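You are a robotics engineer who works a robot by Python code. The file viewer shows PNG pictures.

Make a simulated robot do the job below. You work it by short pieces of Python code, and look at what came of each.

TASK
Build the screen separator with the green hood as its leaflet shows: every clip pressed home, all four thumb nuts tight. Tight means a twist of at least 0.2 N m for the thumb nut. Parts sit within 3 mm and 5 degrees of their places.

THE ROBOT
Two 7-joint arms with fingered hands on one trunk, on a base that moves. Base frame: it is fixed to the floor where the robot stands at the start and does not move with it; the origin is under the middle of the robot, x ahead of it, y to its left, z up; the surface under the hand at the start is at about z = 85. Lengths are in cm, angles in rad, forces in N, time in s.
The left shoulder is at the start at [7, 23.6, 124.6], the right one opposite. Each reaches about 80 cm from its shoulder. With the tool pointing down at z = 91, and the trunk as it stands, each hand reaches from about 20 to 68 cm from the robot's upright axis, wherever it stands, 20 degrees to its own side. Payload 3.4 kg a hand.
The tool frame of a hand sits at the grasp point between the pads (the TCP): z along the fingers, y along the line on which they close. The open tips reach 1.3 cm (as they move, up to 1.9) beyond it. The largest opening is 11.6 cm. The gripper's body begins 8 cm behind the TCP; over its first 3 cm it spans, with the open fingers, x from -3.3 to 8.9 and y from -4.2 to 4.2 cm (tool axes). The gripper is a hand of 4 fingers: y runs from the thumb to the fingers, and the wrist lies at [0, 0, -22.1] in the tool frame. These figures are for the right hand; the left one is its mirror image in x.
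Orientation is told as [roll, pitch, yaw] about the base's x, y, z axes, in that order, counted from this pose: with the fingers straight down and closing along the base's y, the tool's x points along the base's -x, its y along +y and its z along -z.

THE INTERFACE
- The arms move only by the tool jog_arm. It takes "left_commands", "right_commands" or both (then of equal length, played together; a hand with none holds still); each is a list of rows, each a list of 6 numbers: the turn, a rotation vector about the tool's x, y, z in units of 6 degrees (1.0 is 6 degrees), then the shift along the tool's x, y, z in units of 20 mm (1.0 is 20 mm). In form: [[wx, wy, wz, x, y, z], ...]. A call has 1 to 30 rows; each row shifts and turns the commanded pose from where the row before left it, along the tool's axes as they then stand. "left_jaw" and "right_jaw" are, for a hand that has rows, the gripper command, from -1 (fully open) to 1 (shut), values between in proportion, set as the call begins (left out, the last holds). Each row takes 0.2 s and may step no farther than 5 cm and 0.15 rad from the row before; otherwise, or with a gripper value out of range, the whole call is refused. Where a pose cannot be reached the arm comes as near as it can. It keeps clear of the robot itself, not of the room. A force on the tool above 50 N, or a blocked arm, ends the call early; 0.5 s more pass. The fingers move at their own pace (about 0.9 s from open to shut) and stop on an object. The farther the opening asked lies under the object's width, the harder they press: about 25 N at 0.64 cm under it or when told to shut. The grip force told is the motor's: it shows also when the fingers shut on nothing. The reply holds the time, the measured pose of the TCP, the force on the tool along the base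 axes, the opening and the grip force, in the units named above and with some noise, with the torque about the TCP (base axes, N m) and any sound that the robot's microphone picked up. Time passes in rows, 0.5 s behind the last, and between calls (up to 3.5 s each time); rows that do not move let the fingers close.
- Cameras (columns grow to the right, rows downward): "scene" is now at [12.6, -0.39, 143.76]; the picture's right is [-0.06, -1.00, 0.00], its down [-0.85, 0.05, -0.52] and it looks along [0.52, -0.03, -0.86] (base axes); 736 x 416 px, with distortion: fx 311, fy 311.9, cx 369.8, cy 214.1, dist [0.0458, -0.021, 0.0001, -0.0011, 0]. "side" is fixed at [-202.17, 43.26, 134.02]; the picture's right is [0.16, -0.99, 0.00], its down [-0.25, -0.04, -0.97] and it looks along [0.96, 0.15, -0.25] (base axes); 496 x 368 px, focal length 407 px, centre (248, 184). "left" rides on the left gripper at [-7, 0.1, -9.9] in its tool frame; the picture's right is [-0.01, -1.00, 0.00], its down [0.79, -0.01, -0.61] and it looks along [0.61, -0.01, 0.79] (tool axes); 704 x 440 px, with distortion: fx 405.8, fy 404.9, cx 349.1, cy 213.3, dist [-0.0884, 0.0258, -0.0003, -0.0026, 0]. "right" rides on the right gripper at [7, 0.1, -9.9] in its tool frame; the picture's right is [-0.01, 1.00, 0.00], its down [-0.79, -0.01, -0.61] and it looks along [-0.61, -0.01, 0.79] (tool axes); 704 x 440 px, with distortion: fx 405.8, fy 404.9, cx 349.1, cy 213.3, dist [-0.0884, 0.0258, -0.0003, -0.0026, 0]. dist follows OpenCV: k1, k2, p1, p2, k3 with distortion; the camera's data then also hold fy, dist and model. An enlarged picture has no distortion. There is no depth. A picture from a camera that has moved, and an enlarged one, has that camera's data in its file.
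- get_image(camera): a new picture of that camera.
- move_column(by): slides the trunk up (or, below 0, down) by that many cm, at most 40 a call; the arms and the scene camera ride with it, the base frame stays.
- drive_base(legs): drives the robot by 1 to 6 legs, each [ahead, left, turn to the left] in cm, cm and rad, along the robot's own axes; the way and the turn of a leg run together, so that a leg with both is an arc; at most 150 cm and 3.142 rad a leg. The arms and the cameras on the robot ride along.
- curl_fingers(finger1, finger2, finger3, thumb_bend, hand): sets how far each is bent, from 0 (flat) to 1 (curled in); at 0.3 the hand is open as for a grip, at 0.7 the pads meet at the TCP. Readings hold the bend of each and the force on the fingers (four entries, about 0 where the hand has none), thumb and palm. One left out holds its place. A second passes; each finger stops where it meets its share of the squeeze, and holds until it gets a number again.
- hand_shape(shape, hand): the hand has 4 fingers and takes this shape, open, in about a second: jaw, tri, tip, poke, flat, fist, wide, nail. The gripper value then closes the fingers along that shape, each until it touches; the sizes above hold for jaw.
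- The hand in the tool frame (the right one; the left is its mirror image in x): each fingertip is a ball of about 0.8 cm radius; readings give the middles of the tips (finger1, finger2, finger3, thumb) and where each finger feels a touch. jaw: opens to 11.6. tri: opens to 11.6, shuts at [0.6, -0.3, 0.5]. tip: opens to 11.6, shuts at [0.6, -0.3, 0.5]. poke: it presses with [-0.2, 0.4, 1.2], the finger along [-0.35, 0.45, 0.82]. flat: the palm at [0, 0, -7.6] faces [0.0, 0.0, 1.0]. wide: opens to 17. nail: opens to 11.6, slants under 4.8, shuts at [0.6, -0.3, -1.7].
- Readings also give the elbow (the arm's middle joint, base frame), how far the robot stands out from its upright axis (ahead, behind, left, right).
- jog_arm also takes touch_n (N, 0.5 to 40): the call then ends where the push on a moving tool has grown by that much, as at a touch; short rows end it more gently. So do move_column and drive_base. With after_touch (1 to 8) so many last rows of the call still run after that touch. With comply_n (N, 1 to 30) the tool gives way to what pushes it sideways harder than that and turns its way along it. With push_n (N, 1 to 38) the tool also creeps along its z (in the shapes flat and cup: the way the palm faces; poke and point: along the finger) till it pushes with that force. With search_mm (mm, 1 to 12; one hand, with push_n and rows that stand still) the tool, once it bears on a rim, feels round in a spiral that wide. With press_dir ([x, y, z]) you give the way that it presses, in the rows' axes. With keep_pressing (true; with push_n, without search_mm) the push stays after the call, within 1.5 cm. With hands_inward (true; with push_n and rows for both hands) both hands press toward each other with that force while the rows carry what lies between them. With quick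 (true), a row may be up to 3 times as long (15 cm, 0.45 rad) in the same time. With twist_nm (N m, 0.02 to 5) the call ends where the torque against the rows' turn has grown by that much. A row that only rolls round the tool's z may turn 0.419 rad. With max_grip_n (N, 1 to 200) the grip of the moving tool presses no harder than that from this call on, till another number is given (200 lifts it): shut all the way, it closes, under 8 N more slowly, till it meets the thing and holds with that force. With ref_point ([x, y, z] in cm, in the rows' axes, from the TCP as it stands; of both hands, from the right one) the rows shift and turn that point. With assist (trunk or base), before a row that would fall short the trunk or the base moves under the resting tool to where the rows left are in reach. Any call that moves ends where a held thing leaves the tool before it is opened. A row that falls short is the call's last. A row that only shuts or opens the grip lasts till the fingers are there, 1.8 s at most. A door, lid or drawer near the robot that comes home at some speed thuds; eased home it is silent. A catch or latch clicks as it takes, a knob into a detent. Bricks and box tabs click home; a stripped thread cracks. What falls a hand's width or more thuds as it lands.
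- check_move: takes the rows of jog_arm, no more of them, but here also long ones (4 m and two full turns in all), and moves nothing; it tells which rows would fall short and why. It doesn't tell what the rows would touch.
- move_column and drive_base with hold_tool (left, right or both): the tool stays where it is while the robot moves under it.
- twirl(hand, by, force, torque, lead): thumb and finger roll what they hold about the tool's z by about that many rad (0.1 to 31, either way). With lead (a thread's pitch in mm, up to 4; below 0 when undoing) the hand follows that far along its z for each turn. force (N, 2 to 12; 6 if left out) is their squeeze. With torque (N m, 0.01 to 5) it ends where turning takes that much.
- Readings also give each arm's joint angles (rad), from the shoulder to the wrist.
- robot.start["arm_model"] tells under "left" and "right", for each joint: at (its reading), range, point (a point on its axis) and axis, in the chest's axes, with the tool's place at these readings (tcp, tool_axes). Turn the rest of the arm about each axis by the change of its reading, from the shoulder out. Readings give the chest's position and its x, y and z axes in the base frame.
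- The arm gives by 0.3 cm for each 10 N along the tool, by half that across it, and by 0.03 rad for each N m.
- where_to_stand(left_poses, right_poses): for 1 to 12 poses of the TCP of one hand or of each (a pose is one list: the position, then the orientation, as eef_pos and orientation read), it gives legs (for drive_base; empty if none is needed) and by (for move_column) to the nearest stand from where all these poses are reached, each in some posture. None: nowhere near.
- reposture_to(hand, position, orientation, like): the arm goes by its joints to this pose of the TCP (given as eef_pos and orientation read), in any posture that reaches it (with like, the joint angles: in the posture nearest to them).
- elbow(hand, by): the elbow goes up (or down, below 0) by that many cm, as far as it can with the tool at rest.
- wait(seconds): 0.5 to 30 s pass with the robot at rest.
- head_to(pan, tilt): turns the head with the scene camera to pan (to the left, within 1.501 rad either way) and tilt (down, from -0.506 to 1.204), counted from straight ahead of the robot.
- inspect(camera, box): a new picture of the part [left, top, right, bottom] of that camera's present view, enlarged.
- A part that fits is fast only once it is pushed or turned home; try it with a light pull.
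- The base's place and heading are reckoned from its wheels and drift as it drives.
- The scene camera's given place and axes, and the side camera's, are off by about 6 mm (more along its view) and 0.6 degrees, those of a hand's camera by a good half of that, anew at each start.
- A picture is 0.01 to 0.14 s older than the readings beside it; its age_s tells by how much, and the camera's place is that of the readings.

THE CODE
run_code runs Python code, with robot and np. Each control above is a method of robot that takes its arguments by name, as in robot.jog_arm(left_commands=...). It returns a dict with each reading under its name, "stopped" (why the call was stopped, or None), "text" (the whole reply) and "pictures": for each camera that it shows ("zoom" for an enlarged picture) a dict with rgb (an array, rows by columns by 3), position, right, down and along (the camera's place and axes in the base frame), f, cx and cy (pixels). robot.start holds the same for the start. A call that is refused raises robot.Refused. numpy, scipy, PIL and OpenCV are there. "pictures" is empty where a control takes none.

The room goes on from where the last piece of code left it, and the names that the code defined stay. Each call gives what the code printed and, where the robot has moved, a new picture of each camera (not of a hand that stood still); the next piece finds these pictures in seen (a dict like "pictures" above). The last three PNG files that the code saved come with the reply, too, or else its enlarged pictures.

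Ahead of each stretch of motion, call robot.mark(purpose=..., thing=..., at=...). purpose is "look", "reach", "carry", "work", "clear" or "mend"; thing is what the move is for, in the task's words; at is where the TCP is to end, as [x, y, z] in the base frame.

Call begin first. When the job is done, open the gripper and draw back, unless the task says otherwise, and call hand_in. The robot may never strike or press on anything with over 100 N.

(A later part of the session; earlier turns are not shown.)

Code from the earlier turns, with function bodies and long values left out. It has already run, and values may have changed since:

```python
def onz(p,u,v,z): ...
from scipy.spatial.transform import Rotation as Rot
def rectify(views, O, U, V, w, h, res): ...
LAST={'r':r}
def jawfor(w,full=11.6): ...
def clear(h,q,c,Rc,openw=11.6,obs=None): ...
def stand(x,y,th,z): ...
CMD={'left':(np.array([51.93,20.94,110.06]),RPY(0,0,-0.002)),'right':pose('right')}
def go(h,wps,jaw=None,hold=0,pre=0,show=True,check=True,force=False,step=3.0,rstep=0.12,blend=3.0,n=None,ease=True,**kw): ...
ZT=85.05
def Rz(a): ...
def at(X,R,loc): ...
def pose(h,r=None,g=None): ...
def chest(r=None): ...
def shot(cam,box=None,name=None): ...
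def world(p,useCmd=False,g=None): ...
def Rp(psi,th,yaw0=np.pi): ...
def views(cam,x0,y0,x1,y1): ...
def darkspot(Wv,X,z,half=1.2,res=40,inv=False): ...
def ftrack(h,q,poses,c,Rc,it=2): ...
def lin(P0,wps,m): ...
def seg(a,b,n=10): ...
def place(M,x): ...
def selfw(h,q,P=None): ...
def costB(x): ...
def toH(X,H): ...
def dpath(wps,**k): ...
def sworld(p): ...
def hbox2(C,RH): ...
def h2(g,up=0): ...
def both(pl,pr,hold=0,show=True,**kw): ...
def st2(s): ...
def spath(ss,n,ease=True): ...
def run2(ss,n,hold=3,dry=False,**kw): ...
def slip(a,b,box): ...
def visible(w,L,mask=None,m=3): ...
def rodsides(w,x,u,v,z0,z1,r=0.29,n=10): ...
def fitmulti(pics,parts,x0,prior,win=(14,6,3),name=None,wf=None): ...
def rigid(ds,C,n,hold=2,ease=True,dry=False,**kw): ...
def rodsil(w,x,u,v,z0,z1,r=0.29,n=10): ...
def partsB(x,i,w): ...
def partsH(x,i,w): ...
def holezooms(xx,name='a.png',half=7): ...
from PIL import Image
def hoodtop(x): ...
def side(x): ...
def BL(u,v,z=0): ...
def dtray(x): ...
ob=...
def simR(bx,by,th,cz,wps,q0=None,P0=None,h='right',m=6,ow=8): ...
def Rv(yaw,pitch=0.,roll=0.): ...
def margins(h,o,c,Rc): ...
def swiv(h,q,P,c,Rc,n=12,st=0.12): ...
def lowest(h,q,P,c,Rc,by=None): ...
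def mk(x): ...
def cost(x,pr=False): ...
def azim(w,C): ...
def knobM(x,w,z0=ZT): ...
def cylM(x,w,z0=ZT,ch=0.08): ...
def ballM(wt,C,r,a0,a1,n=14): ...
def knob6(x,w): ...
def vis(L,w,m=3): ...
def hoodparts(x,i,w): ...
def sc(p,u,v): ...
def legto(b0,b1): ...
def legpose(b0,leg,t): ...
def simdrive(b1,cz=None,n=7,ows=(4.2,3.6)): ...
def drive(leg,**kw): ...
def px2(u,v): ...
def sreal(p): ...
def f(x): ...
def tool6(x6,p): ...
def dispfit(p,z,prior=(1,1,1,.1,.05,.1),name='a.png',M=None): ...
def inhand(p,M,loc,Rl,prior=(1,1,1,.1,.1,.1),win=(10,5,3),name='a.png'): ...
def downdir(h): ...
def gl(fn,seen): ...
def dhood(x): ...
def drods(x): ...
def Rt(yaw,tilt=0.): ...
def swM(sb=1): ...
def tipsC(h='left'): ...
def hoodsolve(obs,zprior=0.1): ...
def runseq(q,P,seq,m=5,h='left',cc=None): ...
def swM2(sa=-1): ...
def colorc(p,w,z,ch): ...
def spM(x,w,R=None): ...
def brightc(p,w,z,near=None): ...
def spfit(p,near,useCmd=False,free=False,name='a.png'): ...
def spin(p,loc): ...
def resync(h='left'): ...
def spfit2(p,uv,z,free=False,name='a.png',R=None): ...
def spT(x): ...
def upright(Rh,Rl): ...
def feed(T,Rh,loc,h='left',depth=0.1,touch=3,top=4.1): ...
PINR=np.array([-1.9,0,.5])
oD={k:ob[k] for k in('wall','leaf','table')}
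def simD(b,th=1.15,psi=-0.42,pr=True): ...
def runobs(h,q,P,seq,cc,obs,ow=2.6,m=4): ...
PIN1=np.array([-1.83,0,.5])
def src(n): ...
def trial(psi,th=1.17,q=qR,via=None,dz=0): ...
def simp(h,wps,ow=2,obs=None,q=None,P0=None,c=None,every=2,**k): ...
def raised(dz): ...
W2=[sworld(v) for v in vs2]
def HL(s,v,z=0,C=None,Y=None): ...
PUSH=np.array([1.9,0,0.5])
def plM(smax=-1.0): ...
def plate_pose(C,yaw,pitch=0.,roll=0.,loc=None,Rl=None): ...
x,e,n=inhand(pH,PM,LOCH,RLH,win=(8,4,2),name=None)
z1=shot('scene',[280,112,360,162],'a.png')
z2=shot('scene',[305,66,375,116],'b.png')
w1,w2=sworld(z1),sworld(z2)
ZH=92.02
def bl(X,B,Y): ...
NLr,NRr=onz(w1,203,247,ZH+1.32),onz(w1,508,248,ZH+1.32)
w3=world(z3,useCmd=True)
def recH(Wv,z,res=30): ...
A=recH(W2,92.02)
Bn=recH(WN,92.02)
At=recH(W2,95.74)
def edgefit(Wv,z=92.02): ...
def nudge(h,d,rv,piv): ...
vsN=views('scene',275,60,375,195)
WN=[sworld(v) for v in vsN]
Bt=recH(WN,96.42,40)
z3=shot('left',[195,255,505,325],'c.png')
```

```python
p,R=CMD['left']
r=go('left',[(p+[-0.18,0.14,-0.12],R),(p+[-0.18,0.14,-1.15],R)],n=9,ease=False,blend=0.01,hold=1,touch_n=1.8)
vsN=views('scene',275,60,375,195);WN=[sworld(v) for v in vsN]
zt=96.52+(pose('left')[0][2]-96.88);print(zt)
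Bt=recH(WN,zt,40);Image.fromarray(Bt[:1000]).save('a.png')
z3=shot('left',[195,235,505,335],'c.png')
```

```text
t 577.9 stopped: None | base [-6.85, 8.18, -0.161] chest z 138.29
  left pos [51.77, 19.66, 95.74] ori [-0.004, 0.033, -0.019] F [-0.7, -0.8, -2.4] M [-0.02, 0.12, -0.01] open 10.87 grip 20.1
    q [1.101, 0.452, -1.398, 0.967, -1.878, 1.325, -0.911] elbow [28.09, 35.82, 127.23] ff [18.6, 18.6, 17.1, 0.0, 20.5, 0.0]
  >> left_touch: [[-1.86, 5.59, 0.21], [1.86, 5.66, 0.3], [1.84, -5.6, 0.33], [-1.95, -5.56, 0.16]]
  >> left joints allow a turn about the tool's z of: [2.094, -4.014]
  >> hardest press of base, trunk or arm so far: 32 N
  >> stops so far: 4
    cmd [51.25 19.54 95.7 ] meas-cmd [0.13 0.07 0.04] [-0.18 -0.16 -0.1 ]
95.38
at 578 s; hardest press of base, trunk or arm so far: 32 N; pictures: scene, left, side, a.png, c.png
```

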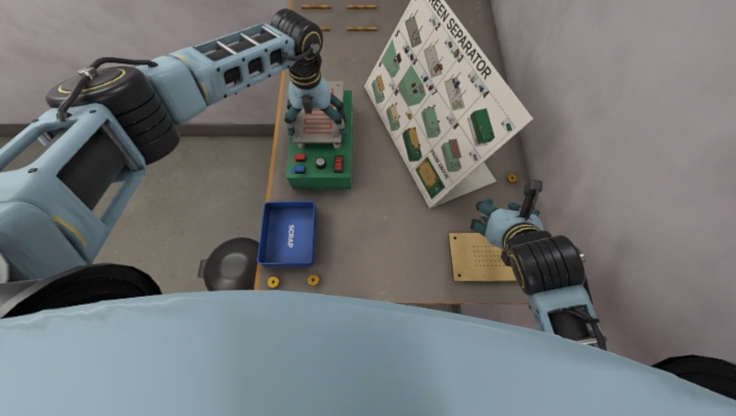

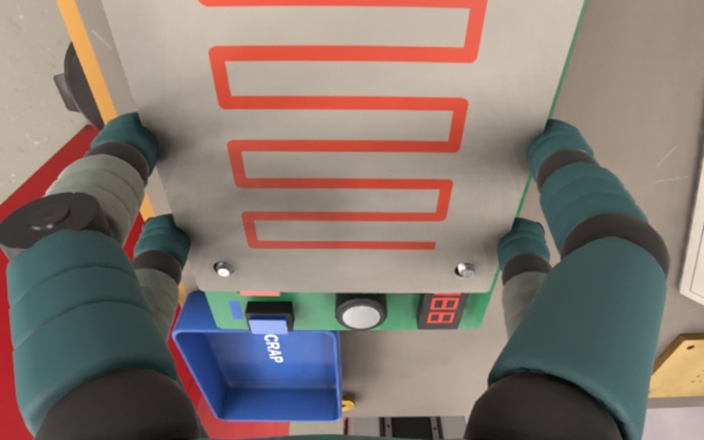

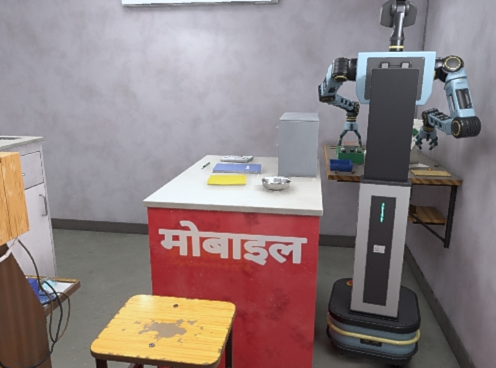

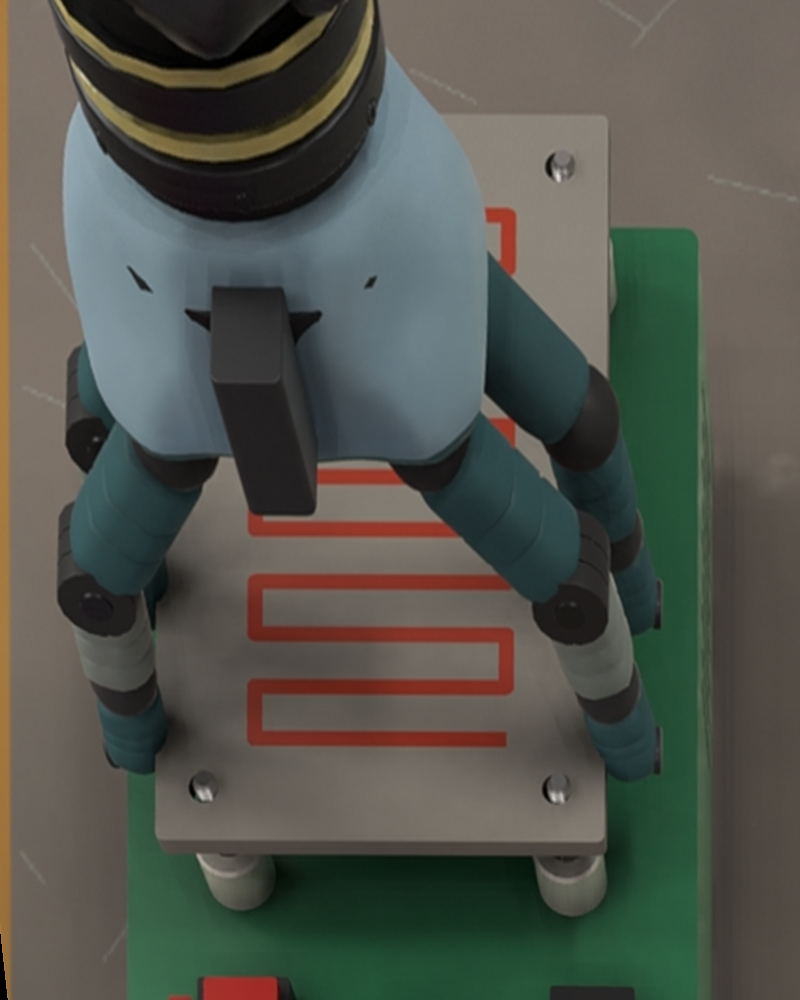

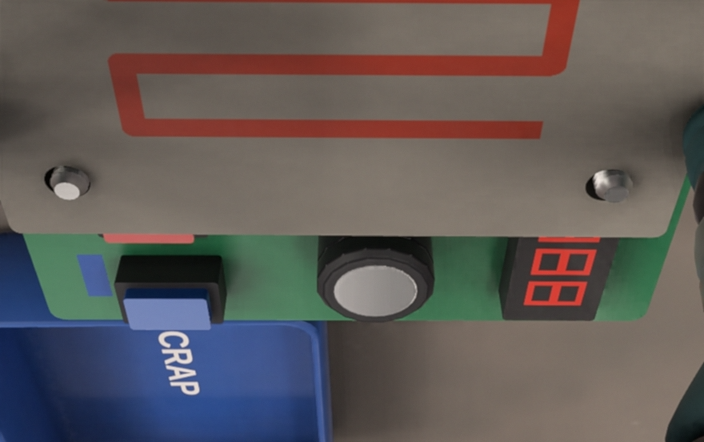

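```python
p,R=CMD['left']
r=go('left',[(p+[0,-0.06,-2.05],R)],n=10,ease=False,hold=1,touch_n=3.5)
z1=shot('scene',[280,112,360,162],'a.png');z3=shot('left',[195,235,505,335],'c.png')
```

```text
t 580.5 stopped: stopped in row 10 (left hand): the force on the tool changed by as much as was asked; the commanded pose now lies on the row's line, as far along as the tool got | base [-6.85, 8.18, -0.161] chest z 138.28
  left pos [51.9, 19.5, 94.35] ori [-0.004, 0.031, -0.018] F [-0.7, -0.3, 0.3] M [-0.02, 0.0, -0.01] open 10.62 grip 20.0
    q [1.084, 0.417, -1.403, 0.906, -1.881, 1.292, -0.934] elbow [28.16, 35.2, 126.85] ff [17.9, 18.4, 17.5, 0.0, 18.9, 0.0]
  >> left_touch: [[-1.99, 5.61, 0.32], [1.91, 5.6, 0.49], [1.94, -5.59, 0.38], [-1.87, -5.62, 0.44]]
  >> left joints allow a turn about the tool's z of: [2.094, -4.014]
  >> hardest press of base, trunk or arm so far: 32 N
  >> stops so far: 4
  >> stopped in row 10 (left hand): the force on the tool changed by as much as was asked; the commanded pose now lies on the row's line, as far along as the tool got
at 580 s; hardest press of base, trunk or arm so far: 32 N; pictures: scene, left, side, a.png, c.png
```

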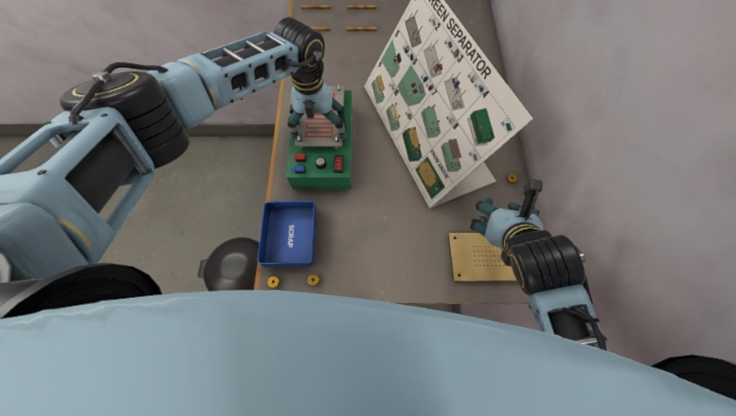

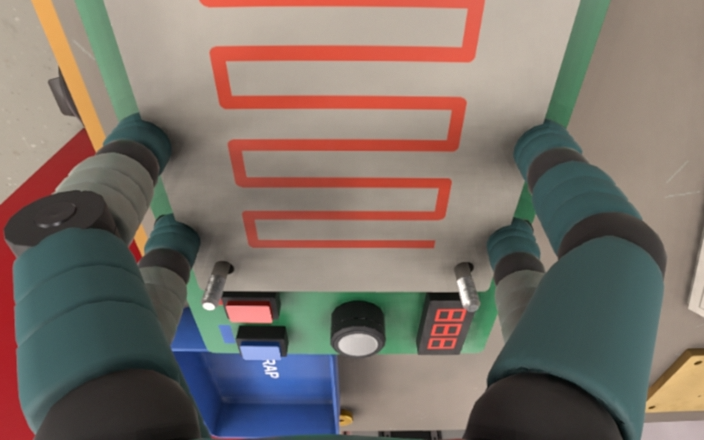

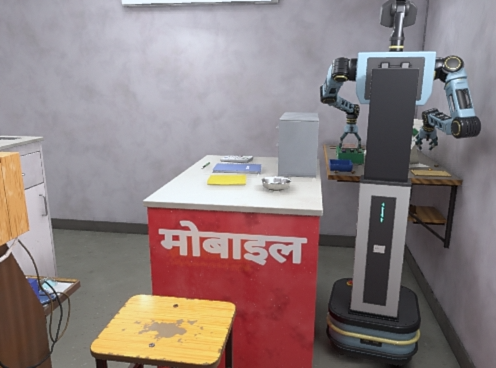

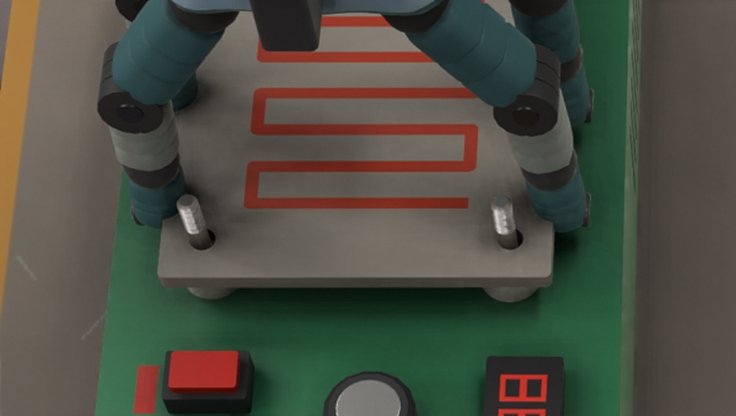

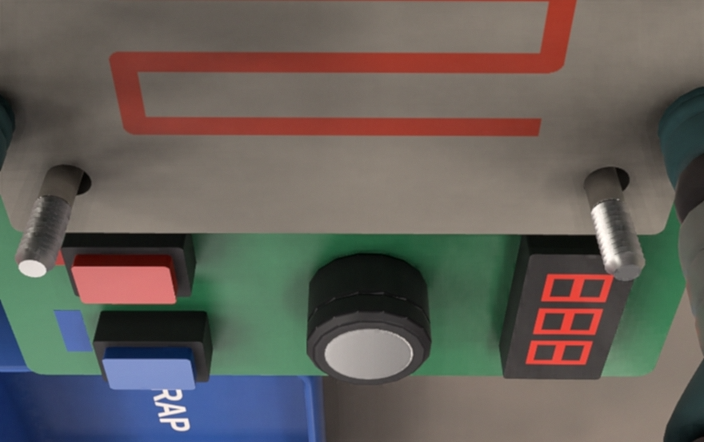

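```python
robot.mark(purpose='clear',thing='heater plate',at=[23,0.5,99])
r=go('left',[],hold=3,jaw=jawfor(12.8,17))
z1=shot('scene',[280,112,360,162],'a.png')
```

```text
t 581.8 stopped: None | base [-6.85, 8.18, -0.161] chest z 138.29
  left pos [51.73, 19.39, 94.35] ori [-0.004, 0.031, -0.018] F [-0.1, 0.9, -0.6] M [0.0, -0.03, -0.02] open 12.92 grip 0.1
    q [1.082, 0.419, -1.405, 0.909, -1.883, 1.29, -0.93] elbow [27.69, 34.94, 126.15] ff [0.1, 0.1, 0.0, 0.1, 0.0, 0.0]
  >> left_mean force: [0.2, 0.09, 0.25]
  >> right_mean force: [0.19, -0.21, -0.04]
  >> left joints allow a turn about the tool's z of: [2.094, -4.014]
  >> hardest press of base, trunk or arm so far: 32 N
  >> stops so far: 4
    cmd [51.33 19.37 94.23] meas-cmd [ 0.02 -0.04  0.12] [0.15 0.03 0.07]
at 582 s; hardest press of base, trunk or arm so far: 32 N; pictures: scene, left, side, a.png
```

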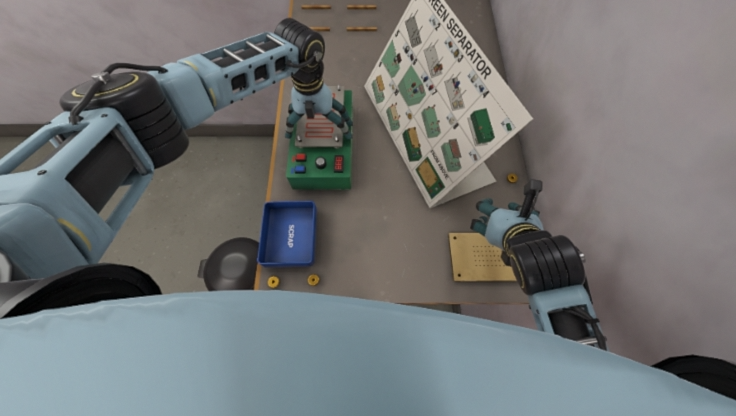

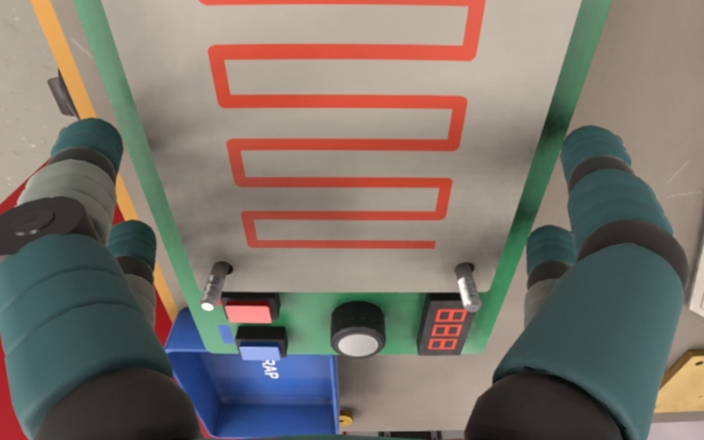

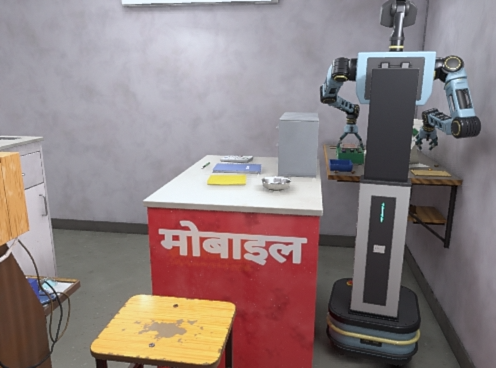

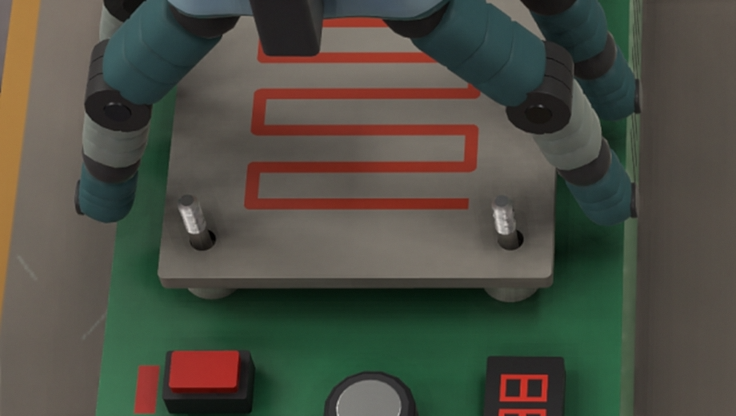

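```python
qL=np.array(LAST['r']['left_joint angles']);cA=chest();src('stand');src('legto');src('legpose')
def toStand(P,c1,c0):
    """pose P at stand c1, as the same chest-frame pose at stand c0"""
    Q=c0[1]@c1[1].T;return (c0[0]+Q@(P[0]-c1[0]),Q@P[1])
def goldseq(yf,y0=-np.pi/2):
    return [(np.array([22.25,-16.4,86.5]),Rv(y0)),(np.array([19,-10+(yf+6)*.4,86.5]),Rv(y0+0.35)),(np.array([13.5,yf-1,86.5]),Rv(y0+0.95)),(np.array([8.7,yf,86.]),Rv(y0+np.pi/2)),(np.array([20,yf+4,96.]),Rv(y0+np.pi/2)),(np.array([40,13,99.]),Rv(y0+np.pi/2)),(np.array([51.7,19.3,95.]),Rv(y0+np.pi/2))]
for B in((-1.4,3.9,-0.63),(-5,5,-0.6),(-5,5,-0.5)):
    cB=stand(*B,138.3);pre=(np.array([22.25,-16.4,95.]),Rv(-np.pi/2))
    PA=toStand(pre,cB,cA);print(B,'pre at A',PA[0])
    q=runobs('left',qL,CMD['left'],[(CMD['left'][0]+[0,0,6],CMD['left'][1]),PA],cA,ob,ow=11.6,m=8)
    runobs('left',q,pre,goldseq(-4),cB,{k:ob[k] for k in('box','counter','leaf','hood','tray','wall')},ow=11.6)
```

```text
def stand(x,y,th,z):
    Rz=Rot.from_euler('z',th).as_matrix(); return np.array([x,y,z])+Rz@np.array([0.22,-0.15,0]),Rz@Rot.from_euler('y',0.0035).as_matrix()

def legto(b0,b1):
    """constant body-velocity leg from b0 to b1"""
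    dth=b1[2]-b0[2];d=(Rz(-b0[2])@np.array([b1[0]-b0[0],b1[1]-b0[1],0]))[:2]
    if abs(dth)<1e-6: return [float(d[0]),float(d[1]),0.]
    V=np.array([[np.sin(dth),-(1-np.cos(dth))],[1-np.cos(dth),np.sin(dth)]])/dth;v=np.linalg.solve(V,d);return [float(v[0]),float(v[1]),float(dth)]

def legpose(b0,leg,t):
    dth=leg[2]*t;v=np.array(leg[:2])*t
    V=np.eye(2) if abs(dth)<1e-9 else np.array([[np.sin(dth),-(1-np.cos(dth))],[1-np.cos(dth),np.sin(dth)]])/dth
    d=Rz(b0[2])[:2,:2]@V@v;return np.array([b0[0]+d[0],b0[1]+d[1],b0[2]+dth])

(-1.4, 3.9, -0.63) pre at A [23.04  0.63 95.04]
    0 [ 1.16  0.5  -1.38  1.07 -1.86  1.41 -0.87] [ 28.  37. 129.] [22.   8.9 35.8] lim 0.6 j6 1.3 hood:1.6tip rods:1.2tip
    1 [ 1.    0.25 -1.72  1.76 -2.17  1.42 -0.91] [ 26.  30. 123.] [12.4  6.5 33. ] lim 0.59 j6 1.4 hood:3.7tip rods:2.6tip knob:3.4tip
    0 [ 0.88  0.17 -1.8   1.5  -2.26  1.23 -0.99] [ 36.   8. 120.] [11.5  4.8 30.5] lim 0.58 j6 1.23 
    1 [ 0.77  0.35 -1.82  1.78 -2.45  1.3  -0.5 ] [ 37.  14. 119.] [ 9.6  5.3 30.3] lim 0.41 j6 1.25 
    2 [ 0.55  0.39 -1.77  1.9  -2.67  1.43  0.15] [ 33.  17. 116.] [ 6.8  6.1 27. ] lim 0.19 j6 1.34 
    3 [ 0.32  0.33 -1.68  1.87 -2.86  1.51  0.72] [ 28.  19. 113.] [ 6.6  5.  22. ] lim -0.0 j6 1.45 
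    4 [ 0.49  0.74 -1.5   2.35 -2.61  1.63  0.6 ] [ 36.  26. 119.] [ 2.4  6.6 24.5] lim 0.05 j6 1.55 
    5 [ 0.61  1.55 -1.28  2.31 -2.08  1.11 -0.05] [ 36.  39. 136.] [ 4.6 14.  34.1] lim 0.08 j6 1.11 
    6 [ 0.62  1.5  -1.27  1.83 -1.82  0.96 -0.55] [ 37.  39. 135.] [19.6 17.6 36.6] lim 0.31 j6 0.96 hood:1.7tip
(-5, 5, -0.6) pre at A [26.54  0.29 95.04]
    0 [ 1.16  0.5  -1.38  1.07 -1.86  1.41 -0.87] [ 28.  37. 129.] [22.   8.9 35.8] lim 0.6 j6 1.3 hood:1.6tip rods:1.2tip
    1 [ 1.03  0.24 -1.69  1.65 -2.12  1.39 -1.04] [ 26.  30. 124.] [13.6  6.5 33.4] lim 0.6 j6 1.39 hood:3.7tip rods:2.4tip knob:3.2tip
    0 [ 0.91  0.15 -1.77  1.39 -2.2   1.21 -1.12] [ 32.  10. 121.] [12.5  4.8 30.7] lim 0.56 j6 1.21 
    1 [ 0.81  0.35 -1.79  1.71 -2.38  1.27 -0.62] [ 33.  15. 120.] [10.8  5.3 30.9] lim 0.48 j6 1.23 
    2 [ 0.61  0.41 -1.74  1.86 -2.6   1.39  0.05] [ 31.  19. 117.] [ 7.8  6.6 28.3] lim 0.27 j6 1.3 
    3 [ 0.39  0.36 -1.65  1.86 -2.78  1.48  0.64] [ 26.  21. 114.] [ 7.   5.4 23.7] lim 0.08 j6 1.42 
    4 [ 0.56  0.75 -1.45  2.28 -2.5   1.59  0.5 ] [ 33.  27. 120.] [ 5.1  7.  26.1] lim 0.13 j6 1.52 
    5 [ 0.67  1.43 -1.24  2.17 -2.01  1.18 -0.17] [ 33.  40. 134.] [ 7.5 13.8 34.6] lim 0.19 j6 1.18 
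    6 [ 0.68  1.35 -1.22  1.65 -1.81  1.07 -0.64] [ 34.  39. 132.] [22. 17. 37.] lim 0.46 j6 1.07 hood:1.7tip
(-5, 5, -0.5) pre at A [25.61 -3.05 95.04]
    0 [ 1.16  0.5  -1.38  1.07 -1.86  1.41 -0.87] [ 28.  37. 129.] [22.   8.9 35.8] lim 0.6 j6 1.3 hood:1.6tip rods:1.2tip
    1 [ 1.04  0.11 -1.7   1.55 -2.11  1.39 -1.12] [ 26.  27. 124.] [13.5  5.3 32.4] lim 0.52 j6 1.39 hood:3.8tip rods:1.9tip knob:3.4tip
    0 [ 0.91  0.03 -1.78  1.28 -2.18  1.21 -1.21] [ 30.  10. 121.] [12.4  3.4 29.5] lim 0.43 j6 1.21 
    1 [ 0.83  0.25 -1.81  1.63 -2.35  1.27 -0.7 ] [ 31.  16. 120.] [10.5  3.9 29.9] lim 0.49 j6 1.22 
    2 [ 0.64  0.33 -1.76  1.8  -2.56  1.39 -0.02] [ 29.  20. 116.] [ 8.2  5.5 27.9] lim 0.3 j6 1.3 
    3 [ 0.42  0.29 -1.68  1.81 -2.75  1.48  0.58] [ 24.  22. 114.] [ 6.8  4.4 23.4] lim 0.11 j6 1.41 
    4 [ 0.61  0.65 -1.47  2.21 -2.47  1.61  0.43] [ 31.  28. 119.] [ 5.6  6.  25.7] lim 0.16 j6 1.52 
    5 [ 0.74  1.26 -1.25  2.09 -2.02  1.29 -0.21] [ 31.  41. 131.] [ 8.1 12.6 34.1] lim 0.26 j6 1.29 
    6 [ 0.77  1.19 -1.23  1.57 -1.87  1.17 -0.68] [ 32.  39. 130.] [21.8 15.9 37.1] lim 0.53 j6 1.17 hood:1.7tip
at 582 s; hardest press of base, trunk or arm so far: 32 N; pictures: none, as the robot has not moved
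```

```python
NUT={1:np.array([16.2,28.9,ZT]),2:np.array([16.5,20.0,ZT]),3:np.array([31.05,-23.35,ZT]),4:np.array([42.65,-29.4,ZT])}
RODW={'NL':np.array([48.3,23.8]),'NR':np.array([48.2,15.0]),'FL':np.array([63.75,23.75]),'FR':np.array([63.7,14.95])}
obN={k:ob[k] for k in('box','counter','leaf','tray','wall')}
def evalB(B,cz=138.3,show=(1,2,3,4,'FR')):
    cB=stand(*B,cz);pre=(np.array([22.25,-16.4,95.]),Rv(-np.pi/2));PA=toStand(pre,cB,cA)
    o=ftrack('left',qL,lin(CMD['left'],[(CMD['left'][0]+[0,0,6],CMD['left'][1]),PA],8),*cA,3);q=o[-1][0]
    o=ftrack('left',q,lin(pre,goldseq(-4),6),*cB,3);q=o[-1][0];P=goldseq(-4)[-1]
    print('==',B)
    hi=(np.array([48,19,100.]),Rv(0))
    T={1:[hi,(np.array([22,26,96.]),Rv(0.)),at(NUT[1]+[0,0,1],Rv(0),PIN1)],2:[hi,(np.array([22,20,96.]),Rv(0.)),at(NUT[2]+[0,0,1],Rv(0),PIN1)],
       3:[(np.array([42,6,99.5]),Rv(-0.5)),(np.array([28,-7,95.]),Rv(-1.2)),(np.array([28,-20,92.]),Rv(-1.5)),at(NUT[3]+[0,0,1],Rv(-1.5),PIN1)],
       4:[(np.array([42,6,99.5]),Rv(-0.5)),(np.array([28,-7,95.]),Rv(-0.6)),(np.array([29,-22,92.]),Rv(-0.6,0.4)),at(NUT[4]+[0,0,1],Rv(-0.6,0.55,-0.2),PIN1)],
       'FR':[hi,at(np.r_[RODW['FR'],95.3],Rv(-1.0),PIN1)]}
    for k in show:
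        print(' nut',k);runobs('left',q,P,T[k],cB,obN,ow=3.5,m=5)
evalB((-1.4,3.9,-0.63));evalB((-5,5,-0.6))
```

```text
== (-1.4, 3.9, -0.63)
 nut 1
    0 [ 0.64  1.67 -1.25  2.08 -1.82  1.01 -0.44] [ 35.  41. 139.] [24.6 17.6 36.2] lim 0.43 j6 0.97 
    1 [ 0.39  1.83 -1.97  2.58 -3.15  0.77  0.53] [ 32.  42. 142.] [10.4 17.4 35. ] lim -0.29 j6 0.72 
    2 [ 0.28  1.34 -2.18  2.2  -3.54  0.9   1.03] [ 34.  39. 130.] [10.6 16.9 34.9] lim -0.68 j6 0.79 counter:4.3knu tray:-0.0tip
 nut 2
    0 [ 0.64  1.67 -1.25  2.08 -1.82  1.01 -0.44] [ 35.  41. 139.] [24.6 17.6 36.2] lim 0.43 j6 0.97 
    1 [ 0.31  1.62 -1.75  2.62 -2.99  1.01  0.54] [ 34.  41. 137.] [ 5.8 17.7 35.7] lim -0.13 j6 0.87 
    2 [ 0.15  1.18 -1.85  2.26 -3.26  1.09  0.79] [ 33.  38. 125.] [ 5.9 15.8 33.3] lim -0.4 j6 1.04 tray:-0.2tip
 nut 3
    0 [ 0.71  1.28 -1.24  2.18 -2.06  1.3  -0.52] [ 39.  35. 131.] [17.6 16.5 36.8] lim 0.34 j6 1.01 
    1 [ 0.74  0.65 -1.48  2.05 -2.34  1.5  -0.75] [ 39.  21. 121.] [10.4 10.4 33.4] lim 0.32 j6 1.35 
    2 [ 0.86  0.2  -1.51  1.46 -2.26  1.42 -1.15] [ 36.   9. 121.] [11.1  5.1 30.7] lim 0.51 j6 1.42 leaf:3.0knu wall:4.2cam
    3 [ 0.82  0.1  -1.52  1.14 -2.26  1.26 -1.31] [ 34.   7. 120.] [13.   3.7 29.2] lim 0.5 j6 1.26 leaf:3.1wri wall:2.7cam
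 nut 4
    0 [ 0.71  1.28 -1.24  2.18 -2.06  1.3  -0.52] [ 39.  35. 131.] [17.6 16.5 36.8] lim 0.34 j6 1.01 
    1 [ 0.68  0.65 -1.42  2.05 -2.37  1.53 -0.18] [ 39.  21. 120.] [10.1 10.2 32.7] lim 0.32 j6 1.35 
    2 [ 0.79  0.01 -1.58  1.37 -2.69  1.6  -0.1 ] [ 32.   5. 119.] [10.2  2.3 27.7] lim 0.17 j6 1.58 leaf:3.7cam
    3 [ 0.81 -0.19 -1.6   0.63 -2.84  1.01 -0.14] [ 28.   1. 120.] [11.5  0.4 25.9] lim 0.02 j6 1.01 wall:-0.4knu
 nut FR
    0 [ 0.64  1.67 -1.25  2.08 -1.82  1.01 -0.44] [ 35.  41. 139.] [24.6 17.6 36.2] lim 0.43 j6 0.97 
    1 [ 0.78  1.19 -1.16  1.31 -1.76  1.17 -1.84] [ 40.  33. 130.] [26.1 16.  36.6] lim 0.56 j6 1.04 
== (-5, 5, -0.6)
 nut 1
    0 [ 0.7   1.52 -1.19  1.92 -1.8   1.12 -0.52] [ 32.  41. 136.] [25.9 17.1 36.9] lim 0.59 j6 1.08 
    1 [ 0.37  1.83 -1.75  2.55 -2.85  0.76  0.34] [ 28.  44. 142.] [11.2 17.6 35.3] lim -0.04 j6 0.76 
    2 [ 0.25  1.42 -1.98  2.23 -3.36  0.81  0.81] [ 29.  42. 132.] [11.5 17.3 35.4] lim -0.5 j6 0.76 counter:4.3knu tray:-0.0tip
 nut 2
    0 [ 0.7   1.52 -1.19  1.92 -1.8   1.12 -0.52] [ 32.  41. 136.] [25.9 17.1 36.9] lim 0.59 j6 1.08 
    1 [ 0.35  1.62 -1.59  2.58 -2.74  1.    0.37] [ 30.  43. 137.] [ 6.6 17.8 36.1] lim -0.06 j6 0.94 
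    2 [ 0.18  1.23 -1.73  2.27 -3.1   1.04  0.63] [ 29.  40. 126.] [ 6.6 16.2 34. ] lim -0.24 j6 1.01 tray:-0.2tip
 nut 3
    0 [ 0.78  1.17 -1.23  2.01 -2.01  1.34 -0.63] [ 36.  35. 130.] [20.3 15.8 37.1] lim 0.5 j6 1.11 
    1 [ 0.81  0.63 -1.46  1.94 -2.27  1.47 -0.86] [ 36.  22. 122.] [12.7 10.2 34. ] lim 0.47 j6 1.37 
    2 [ 0.91  0.15 -1.5   1.31 -2.2   1.38 -1.27] [ 33.   9. 122.] [13.4  4.9 31.1] lim 0.55 j6 1.38 leaf:3.0knu wall:4.2cam
    3 [ 0.87  0.01 -1.51  0.93 -2.19  1.21 -1.46] [ 30.   6. 121.] [14.3  3.  29.2] lim 0.41 j6 1.21 leaf:3.1wri wall:2.7cam
 nut 4
    0 [ 0.78  1.17 -1.23  2.01 -2.01  1.34 -0.63] [ 36.  35. 130.] [20.3 15.8 37.1] lim 0.5 j6 1.11 
    1 [ 0.75  0.62 -1.4   1.94 -2.3   1.5  -0.29] [ 35.  22. 121.] [12.4 10.  33.3] lim 0.47 j6 1.38 
    2 [ 0.85 -0.02 -1.57  1.25 -2.64  1.52 -0.19] [ 29.   6. 120.] [11.9  2.5 28.4] lim 0.22 j6 1.52 leaf:3.7cam
    3 [ 0.82 -0.65 -1.58 -0.27 -2.66  0.61 -0.47] [  8.  -5. 130.] [ 9.4 -2.5 21.3] lim -0.31 j6 0.61 wall:0.8knu
 nut FR
    0 [ 0.7   1.52 -1.19  1.92 -1.8   1.12 -0.52] [ 32.  41. 136.] [25.9 17.1 36.9] lim 0.59 j6 1.08 
    1 [ 0.89  0.99 -1.16  1.03 -1.79  1.24 -1.97] [ 38.  30. 128.] [27.  14.3 37.1] lim 0.73 j6 1.15
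at 582 s; hardest press of base, trunk or arm so far: 32 N; pictures: none, as the robot has not moved
```

```python
obG={k:ob[k] for k in('box','counter','leaf','hood','tray','wall')}
def goldseqA(s0=-16.4,yf=0.,y0=-np.pi/2):
    return [(np.array([24,-8,93.]),Rv(y0*0.8)),(np.array([22.25,s0,89.5]),Rv(y0)),(np.array([22.25,s0,86.5]),Rv(y0)),(np.array([19,-8+(yf+6)*.2,86.5]),Rv(y0+0.35)),(np.array([13.5,yf-1,86.5]),Rv(y0+0.95)),(np.array([8.7,yf,86.]),Rv(y0+np.pi/2))]
up6=(CMD['left'][0]+[0,0,6],CMD['left'][1])
for dz in(0,-5):
    c_=(cA[0]+[0,0,dz],cA[1]);print('LEFT dz',dz)
    q=ftrack('left',qL,[CMD['left']]*3,*c_,3)[-1][0]
    runobs('left',q,CMD['left'],[up6]+goldseqA(-14.5),c_,obG,ow=11.6,m=6)
qR=np.array(LAST['r']['right_joint angles'])
for y0,y1 in((1.5*np.pi,np.pi),(1.5*np.pi,2*np.pi)):
    print('RIGHT',y0,y1)
    seq=[(np.array([23,-19.5,95.]),Rv((2.94+y0)/2,0.3)),(np.array([22.25,-20.7,90.]),Rv(y0)),(np.array([22.25,-20.7,86.5]),Rv(y0)),(np.array([19,-11,86.5]),Rv(y0+(y1-y0)*0.3)),(np.array([13.2,-2,86.5]),Rv(y1))]
    runobs('right',qR,CMD['right'],seq,cA,obG,ow=11.6,m=6)
```

```text
LEFT dz 0
    0 [ 1.16  0.5  -1.38  1.07 -1.86  1.41 -0.87] [ 28.  37. 129.] [22.1  9.  35.8] lim 0.6 j6 1.31 hood:1.9tip
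    1 [ 1.   -0.09 -1.73  1.32 -2.11  1.35 -1.16] [ 24.  21. 123.] [12.5  2.9 29.8] lim 0.31 j6 1.35 hood:3.3tip
    2 [ 0.91 -0.42 -1.8   0.81 -2.07  1.23 -1.6 ] [ 19.  14. 123.] [ 9.4 -0.3 25. ] lim -0.02 j6 1.23 leaf:4.5tip
    3 [ 0.83 -0.5  -1.82  0.6  -2.08  1.14 -1.69] [ 17.  12. 123.] [ 8.  -1.6 22.8] lim -0.1 j6 1.14 
    4 [ 0.87 -0.11 -1.86  1.27 -2.22  1.23 -1.04] [ 22.  21. 120.] [ 8.9 -0.8 24.1] lim -0.01 j6 1.17 
    5 [ 0.75  0.1  -1.85  1.61 -2.43  1.34 -0.3 ] [ 21.  27. 118.] [ 8.3  1.7 27.2] lim 0.33 j6 1.25 
    6 [ 0.55  0.13 -1.78  1.68 -2.63  1.44  0.32] [ 17.  29. 115.] [ 6.6  2.2 23.7] lim 0.24 j6 1.36 
LEFT dz -5
    0 [ 1.23  0.55 -1.35  1.17 -1.83  1.51 -0.83] [ 28.  38. 126.] [22.8 10.  36.9] lim 0.5 j6 1.41 hood:1.9tip
    1 [ 1.08 -0.06 -1.68  1.45 -2.05  1.44 -1.11] [ 26.  22. 120.] [13.5  3.9 31.4] lim 0.35 j6 1.44 hood:3.3tip
    2 [ 1.02 -0.35 -1.75  1.03 -2.03  1.34 -1.5 ] [ 22.  15. 120.] [11.1  1.2 27.4] lim 0.05 j6 1.34 leaf:4.5tip
    3 [ 0.96 -0.39 -1.79  0.91 -2.05  1.27 -1.55] [ 20.  14. 119.] [10.1  0.4 26.1] lim 0.01 j6 1.27 
    4 [ 0.96 -0.07 -1.81  1.45 -2.17  1.34 -0.98] [ 24.  22. 117.] [10.5  0.8 26.9] lim 0.08 j6 1.28 
    5 [ 0.83  0.12 -1.81  1.77 -2.36  1.45 -0.24] [ 23.  28. 114.] [ 7.6  2.9 29. ] lim 0.37 j6 1.36 
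    6 [ 0.63  0.14 -1.77  1.84 -2.55  1.56  0.39] [ 19.  29. 111.] [ 5.1  2.8 25.5] lim 0.31 j6 1.47 
RIGHT 4.71238898038469 3.141592653589793
    0 [-0.31  0.72 -0.36  2.24  0.35 -1.36  1.41] [-11. -33. 117.] [ 5.   7.  16.1] lim 0.17 j6 1.14 wall:-6.1elb
    1 [ 0.05  0.8  -0.66  1.94  0.64 -1.45  0.57] [ -4. -35. 118.] [11.1 12.1 26.2] lim 0.32 j6 1.36 wall:-8.4elb
    2 [ 0.05  0.75 -0.7   1.82  0.6  -1.36  0.54] [ -4. -34. 117.] [14.6 11.7 27.9] lim 0.57 j6 1.36 wall:-8.2elb
    3 [-0.07  0.51 -0.74  1.91  0.32 -1.5   1.12] [ -6. -28. 113.] [ 9.7  8.4 21.7] lim 0.51 j6 1.39 wall:-6.5elb
    4 [-0.39  0.15 -0.68  1.94 -0.13 -1.55  2.1 ] [-13. -18. 112.] [6.7 2.7 9.5] lim 0.45 j6 1.52 wall:0.2elb
RIGHT 4.71238898038469 6.283185307179586
    0 [-0.31  0.72 -0.36  2.24  0.35 -1.36  1.41] [-11. -33. 117.] [ 5.   7.  16.1] lim 0.17 j6 1.14 wall:-6.1elb
    1 [ 0.05  0.8  -0.66  1.94  0.64 -1.45  0.57] [ -4. -35. 118.] [11.1 12.1 26.2] lim 0.32 j6 1.36 wall:-8.4elb
    2 [ 0.05  0.75 -0.7   1.82  0.6  -1.36  0.54] [ -4. -34. 117.] [14.6 11.7 27.9] lim 0.57 j6 1.36 wall:-8.2elb
    3 [ 0.1   0.64 -0.95  1.91  0.45 -1.44  0.34] [ -2. -32. 115.] [10.6 10.  25.8] lim 0.57 j6 1.37 wall:-6.9elb
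    4 [ 0.27  0.54 -1.37  1.94  0.37 -1.47 -0.38] [  1. -29. 114.] [ 7.5  8.3 25.4] lim 0.54 j6 1.44 wall:-4.5elb
at 582 s; hardest press of base, trunk or arm so far: 32 N; pictures: none, as the robot has not moved
```

```python
y0=-np.pi/2
def gseq(tl=-0.5,yf=1.0):
    return [(np.array([36,8,101.]),Rt(-0.6,-0.2)),(np.array([24,-9,94.]),Rt(y0*0.9,tl)),at([22.25,-14.5,88.5],Rt(y0,tl),PUSH),at([22.25,-14.5,85.95],Rt(y0,tl),PUSH),at([19,-7,85.95],Rt(y0+0.4,tl*0.8),PUSH),at([13,-1.5,85.95],Rt(y0+1.0,tl*0.55),PUSH),at([6.8,yf,85.95],Rt(0,-0.2),PUSH),(np.array([8.7,yf,85.8]),Rt(0,0.06))]
runobs('left',qL,CMD['left'],[up6]+gseq(),cA,obG,ow=11.6,m=6)
for th,ps4 in((1.1,-0.6),(1.0,-0.65)):
    R4=Rp(ps4,th);print('RIGHT',th)
    seq=[(np.array([32,-22,94.]),Rp(-0.45,0.9)),at(NUT[4]+[-2,1.4,2.6],R4,PINR),at(NUT[4]+[0,0,0.87],R4,PINR),at(NUT[4]+[-3,2,3],R4,PINR),(np.array([30,-17,92.5]),Rp(-0.25,th)),(np.array([29,-3,92.]),Rp(0.2,th)),at([30,7,ZT+0.87],Rp(0.55,th),PINR),(np.array([27,-3,92.]),Rp(0.2,th)),at(NUT[3]+[-2,1,3],Rp(-0.2,th),PINR),at(NUT[3]+[0,0,0.87],Rp(-0.2,th),PINR),(np.array([28,-12,92.]),Rp(0,th)),at([30,0.5,ZT+0.87],Rp(0.35,th),PINR)]
    runobs('right',qR,CMD['right'],seq,cA,{k:ob[k] for k in('leaf','wall','hood','gold')},ow=3.1,m=6)
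```

```text
0 [ 1.16  0.5  -1.38  1.07 -1.86  1.41 -0.87] [ 28.  37. 129.] [22.1  9.  35.8] lim 0.6 j6 1.31 hood:1.9tip
    1 [ 1.08  0.61 -1.54  1.89 -2.18  1.33 -0.7 ] [ 26.  40. 127.] [16.5 10.5 36.7] lim 0.62 j6 1.33 
    2 [ 0.95  0.25 -1.77  1.7  -2.43  0.87 -1.15] [ 25.  31. 122.] [11.7  6.2 32.2] lim 0.43 j6 0.87 
    3 [ 0.9  -0.04 -1.82  1.29 -2.27  0.74 -1.41] [ 23.  23. 121.] [11.4  2.5 28.7] lim 0.36 j6 0.74 leaf:4.9tip
    4 [ 0.86 -0.08 -1.84  1.18 -2.26  0.67 -1.46] [ 22.  22. 120.] [11.1  1.8 27.5] lim 0.32 j6 0.67 
    5 [ 0.75  0.13 -1.81  1.55 -2.7   0.99 -0.82] [ 21.  28. 118.] [ 9.   2.1 27.6] lim 0.17 j6 0.72 
    6 [ 0.52  0.17 -1.74  1.71 -2.92  1.38 -0.25] [ 16.  30. 114.] [ 6.6  2.7 23.8] lim -0.06 j6 1.06 
    7 [ 0.29  0.17 -1.67  1.74 -3.06  1.6   0.25] [ 11.  31. 112.] [ 6.1  2.4 18.9] lim -0.2 j6 1.42 
    8 [ 0.31  0.19 -1.52  1.69 -2.76  1.51  0.08] [ 12.  31. 112.] [ 6.3  2.5 19.1] lim -0.15 j6 1.51 
RIGHT 1.1
    0 [-0.45  0.06 -0.2   1.96 -0.62 -0.77  2.35] [-14. -16. 112.] [4.8 1.9 8. ] lim 0.22 j6 0.77 leaf:4.5knu
    1 [-0.09 -0.1  -0.01  1.37 -1.2  -0.48  2.85] [ -3. -14. 111.] [ 8.  -0.4  7.8] lim 0.15 j6 0.48 leaf:3.8knu wall:1.8j2 gold:4.6blo
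    2 [ 0.02 -0.08  0.    1.19 -1.3  -0.45  2.98] [ -1. -15. 111.] [ 9.8 -0.3 10.8] lim 0.02 j6 0.45 wall:0.4j2 gold:4.5blo
    3 [-0.14 -0.11 -0.02  1.43 -1.2  -0.49  2.83] [ -5. -13. 111.] [ 9.4 -0.6  9.2] lim 0.06 j6 0.45 wall:0.7j2 gold:4.3blo
    4 [-0.6  -0.   -0.21  1.86 -1.1  -0.33  2.66] [-17. -14. 114.] [ 6.9 -0.5  5.3] lim 0.23 j6 0.33 leaf:3.3knu wall:4.0j2 gold:4.2tip
    5 [-0.51  0.2  -0.53  1.82 -0.93 -0.28  2.49] [-16. -19. 113.] [6.9 1.3 6.6] lim 0.37 j6 0.28 leaf:3.9tip gold:4.0tip
    6 [-0.18  0.23 -0.82  1.5  -0.78 -0.16  2.42] [ -8. -20. 111.] [ 8.9  3.8 11.1] lim 0.53 j6 0.16 
    7 [-0.61  0.17 -0.48  1.85 -0.99 -0.22  2.48] [-18. -18. 114.] [7.5 3.2 9.8] lim 0.52 j6 0.18 
    8 [-0.58  0.11 -0.09  1.77 -0.96 -0.18  2.65] [-17. -18. 114.] [7.6 2.9 9.2] lim 0.35 j6 0.17 gold:1.7tip
    9 [-0.48  0.07 -0.05  1.63 -0.99 -0.11  2.66] [-14. -17. 113.] [9.8 2.4 8.7] lim 0.35 j6 0.11 gold:0.6j2
    10 [-0.65  0.14 -0.3   1.88 -0.99 -0.22  2.56] [-19. -18. 115.] [7.8 2.6 8.9] lim 0.36 j6 0.13 leaf:4.9tip gold:1.0j2
    11 [-0.37  0.16 -0.57  1.58 -0.95 -0.13  2.49] [-12. -18. 112.] [8.1 3.1 9.7] lim 0.45 j6 0.13 leaf:4.6tip gold:2.7tip
RIGHT 1.0
    0 [-0.45  0.06 -0.2   1.96 -0.62 -0.77  2.35] [-14. -16. 112.] [4.8 1.9 8. ] lim 0.22 j6 0.77 leaf:4.5knu
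    1 [-0.06 -0.08 -0.05  1.4  -0.96 -0.62  2.67] [ -3. -15. 111.] [ 7.9 -0.   7.9] lim 0.32 j6 0.62 leaf:3.8knu wall:1.6tip
    2 [ 0.05 -0.06 -0.02  1.23 -1.01 -0.56  2.75] [  0. -16. 111.] [ 9.6  0.  11.8] lim 0.25 j6 0.56 leaf:4.2wri wall:0.2tip
    3 [-0.1  -0.09 -0.05  1.46 -0.96 -0.63  2.66] [ -4. -14. 111.] [ 9.1 -0.2 10.3] lim 0.27 j6 0.57 leaf:4.4fla wall:0.5tip
    4 [-0.57  0.09 -0.27  1.92 -0.79 -0.5   2.44] [-17. -16. 114.] [7.5 0.  7.1] lim 0.33 j6 0.5 leaf:3.1knu wall:3.9j2 gold:4.3tip
    5 [-0.47  0.25 -0.58  1.88 -0.64 -0.44  2.26] [-15. -20. 113.] [7.5 2.7 8.9] lim 0.52 j6 0.44 leaf:3.8tip gold:4.0tip
    6 [-0.13  0.25 -0.88  1.55 -0.43 -0.32  2.15] [ -7. -21. 111.] [ 9.   4.2 12.4] lim 0.65 j6 0.32 
    7 [-0.55  0.24 -0.56  1.91 -0.7  -0.41  2.27] [-17. -20. 114.] [ 8.1  4.4 11.7] lim 0.6 j6 0.34 
    8 [-0.54  0.25 -0.19  1.83 -0.64 -0.37  2.46] [-16. -21. 114.] [ 8.4  4.5 12. ] lim 0.54 j6 0.37 gold:1.7tip
    9 [-0.45  0.24 -0.18  1.7  -0.64 -0.32  2.47] [-14. -21. 113.] [11.1  4.9 12.9] lim 0.53 j6 0.32 wall:4.8knu gold:0.8j2
    10 [-0.6   0.25 -0.37  1.95 -0.69 -0.41  2.36] [-18. -20. 115.] [ 8.8  4.7 12.3] lim 0.55 j6 0.33 leaf:4.7tip gold:1.2j2
    11 [-0.3   0.24 -0.67  1.64 -0.59 -0.32  2.25] [-11. -20. 112.] [ 9.   4.2 12.3] lim 0.59 j6 0.32 leaf:4.4tip gold:2.7tip
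at 582 s; hardest press of base, trunk or arm so far: 32 N; pictures: none, as the robot has not moved
```

```python
def gseq(tl=-0.5,yf=4.0):
    return [(np.array([36,8,101.]),Rt(-0.6,-0.2)),(np.array([24,-9,94.]),Rt(y0*0.9,tl)),at([22.25,-14.5,88.5],Rt(y0,tl),PUSH),at([22.25,-14.5,85.95],Rt(y0,tl),PUSH),at([21,-5.5,85.95],Rt(y0+0.25,tl*0.3),PUSH),at([14.5,1.5,85.95],Rt(y0+0.95,0),PUSH),at([6.8,yf,85.95],Rt(0,0),PUSH),(np.array([8.7,yf,85.8]),Rt(0,0.06)),(np.array([22,8,97.]),Rt(0,0.03)),(np.array([51.7,19.3,95.]),Rt(0,0.03))]
runobs('left',qL,CMD['left'],[up6]+gseq(),cA,obG,ow=11.6,m=6)
for dz in(0,-5):
  c_=(cA[0]+[0,0,dz],cA[1])
  for th,ps4 in((1.0,-0.5),(0.9,-0.6),(0.8,-0.7),(1.05,-0.55)):
    R4=Rp(ps4,th);print('RIGHT',dz,th,ps4)
    seq=[(np.array([32,-22,94.]),Rp(-0.35,0.8)),at(NUT[4]+[0,0,0.87],R4,PINR)]
    P0=(CMD['right'][0]+[0,0,dz],CMD['right'][1])
    o=ftrack('right',qR,lin(P0,seq,8),*c_,3);q=o[-1][0]
    print('   ',q,np.min([selfw('right',x[0]) for x in o],0).round(1),'open',clear('right',q,*c_,3.1,oD),'upper shut',clear('right',q,*c_,(0,3.1),oD)['wall'])
```

```text
0 [ 1.16  0.5  -1.38  1.07 -1.86  1.41 -0.87] [ 28.  37. 129.] [22.1  9.  35.8] lim 0.6 j6 1.31 hood:1.9tip
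    1 [ 1.08  0.61 -1.54  1.89 -2.18  1.33 -0.7 ] [ 26.  40. 127.] [16.5 10.5 36.7] lim 0.62 j6 1.33 
    2 [ 0.95  0.25 -1.77  1.7  -2.43  0.87 -1.15] [ 25.  31. 122.] [11.7  6.2 32.2] lim 0.43 j6 0.87 
    3 [ 0.9  -0.04 -1.82  1.29 -2.27  0.74 -1.41] [ 23.  23. 121.] [11.4  2.5 28.7] lim 0.36 j6 0.74 leaf:4.9tip
    4 [ 0.86 -0.08 -1.84  1.18 -2.26  0.67 -1.46] [ 22.  22. 120.] [11.1  1.8 27.5] lim 0.32 j6 0.67 
    5 [ 0.89 -0.01 -1.85  1.36 -2.29  1.09 -1.12] [ 23.  24. 121.] [11.   2.  27.9] lim 0.34 j6 0.75 
    6 [ 0.75  0.17 -1.8   1.62 -2.43  1.33 -0.37] [ 21.  29. 118.] [ 8.9  3.  28.1] lim 0.42 j6 1.13 
    7 [ 0.53  0.28 -1.77  1.83 -2.68  1.45  0.31] [ 17.  33. 115.] [ 6.8  3.9 25.1] lim 0.19 j6 1.36 
    8 [ 0.53  0.29 -1.75  1.79 -2.61  1.41  0.26] [ 17.  33. 115.] [ 6.9  4.4 25.2] lim 0.2 j6 1.41 
    9 [ 0.8   0.53 -1.5   2.04 -2.28  1.57  0.07] [ 23.  38. 121.] [ 7.2  5.4 26.8] lim 0.3 j6 1.45 
    10 [ 1.06  0.39 -1.32  0.87 -1.95  1.33 -0.95] [ 27.  34. 126.] [12.7  8.5 34. ] lim 0.49 j6 1.33 hood:1.7tip
RIGHT 0 1.0 -0.5
    [ 0.   -0.01 -0.02  1.28 -0.79 -0.44  2.51] [ 4.7  1.2 11.3] open {'wall': (-0.2, 'knuckle'), 'leaf': (6.3, 'flange'), 'table': (0.1, 'tip')} upper shut (0.4, 'knuckle')
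RIGHT 0 0.9 -0.6
    [ 0.06  0.   -0.06  1.28 -0.69 -0.63  2.5 ] [ 4.7  1.2 11.2] open {'wall': (-0.1, 'j2'), 'leaf': (4.2, 'wrist'), 'table': (0.1, 'tip')} upper shut (0.5, 'knuckle')
RIGHT 0 0.8 -0.7
    [ 0.13 -0.01 -0.06  1.25 -0.63 -0.78  2.49] [ 4.7  1.  11. ] open {'wall': (-0.2, 'j2'), 'leaf': (2.0, 'wrist'), 'table': (0.1, 'tip')} upper shut (0.4, 'knuckle')
RIGHT 0 1.05 -0.55
    [ 0.01 -0.08  0.05  1.24 -1.06 -0.4   2.7 ] [ 4.7  0.1 10.8] open {'wall': (0.1, 'knuckle'), 'leaf': (5.9, 'flange'), 'table': (0.1, 'tip')} upper shut (0.7, 'knuckle')
RIGHT -5 1.0 -0.5
    [-0.05  0.07 -0.09  1.51 -0.6  -0.61  2.38] [ 4.3  2.3 12. ] open {'wall': (-0.2, 'knuckle'), 'leaf': (6.3, 'flange'), 'table': (0.1, 'tip')} upper shut (0.4, 'knuckle')
RIGHT -5 0.9 -0.6
    [ 0.02  0.05 -0.1   1.5  -0.56 -0.79  2.39] [ 4.3  2.  11.9] open {'wall': (-0.1, 'j2'), 'leaf': (4.2, 'wrist'), 'table': (0.1, 'tip')} upper shut (0.5, 'knuckle')
RIGHT -5 0.8 -0.7
    [ 0.09  0.02 -0.09  1.47 -0.53 -0.94  2.39] [ 4.3  1.5 11.7] open {'wall': (-0.2, 'j2'), 'leaf': (2.0, 'wrist'), 'table': (0.1, 'tip')} upper shut (0.4, 'knuckle')
RIGHT -5 1.05 -0.55
    [-0.05  0.01 -0.06  1.48 -0.78 -0.58  2.51] [ 4.3  1.4 11.7] open {'wall': (0.1, 'knuckle'), 'leaf': (5.9, 'flange'), 'table': (0.1, 'tip')} upper shut (0.7, 'knuckle')
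at 582 s; hardest press of base, trunk or arm so far: 32 N; pictures: none, as the robot has not moved
```

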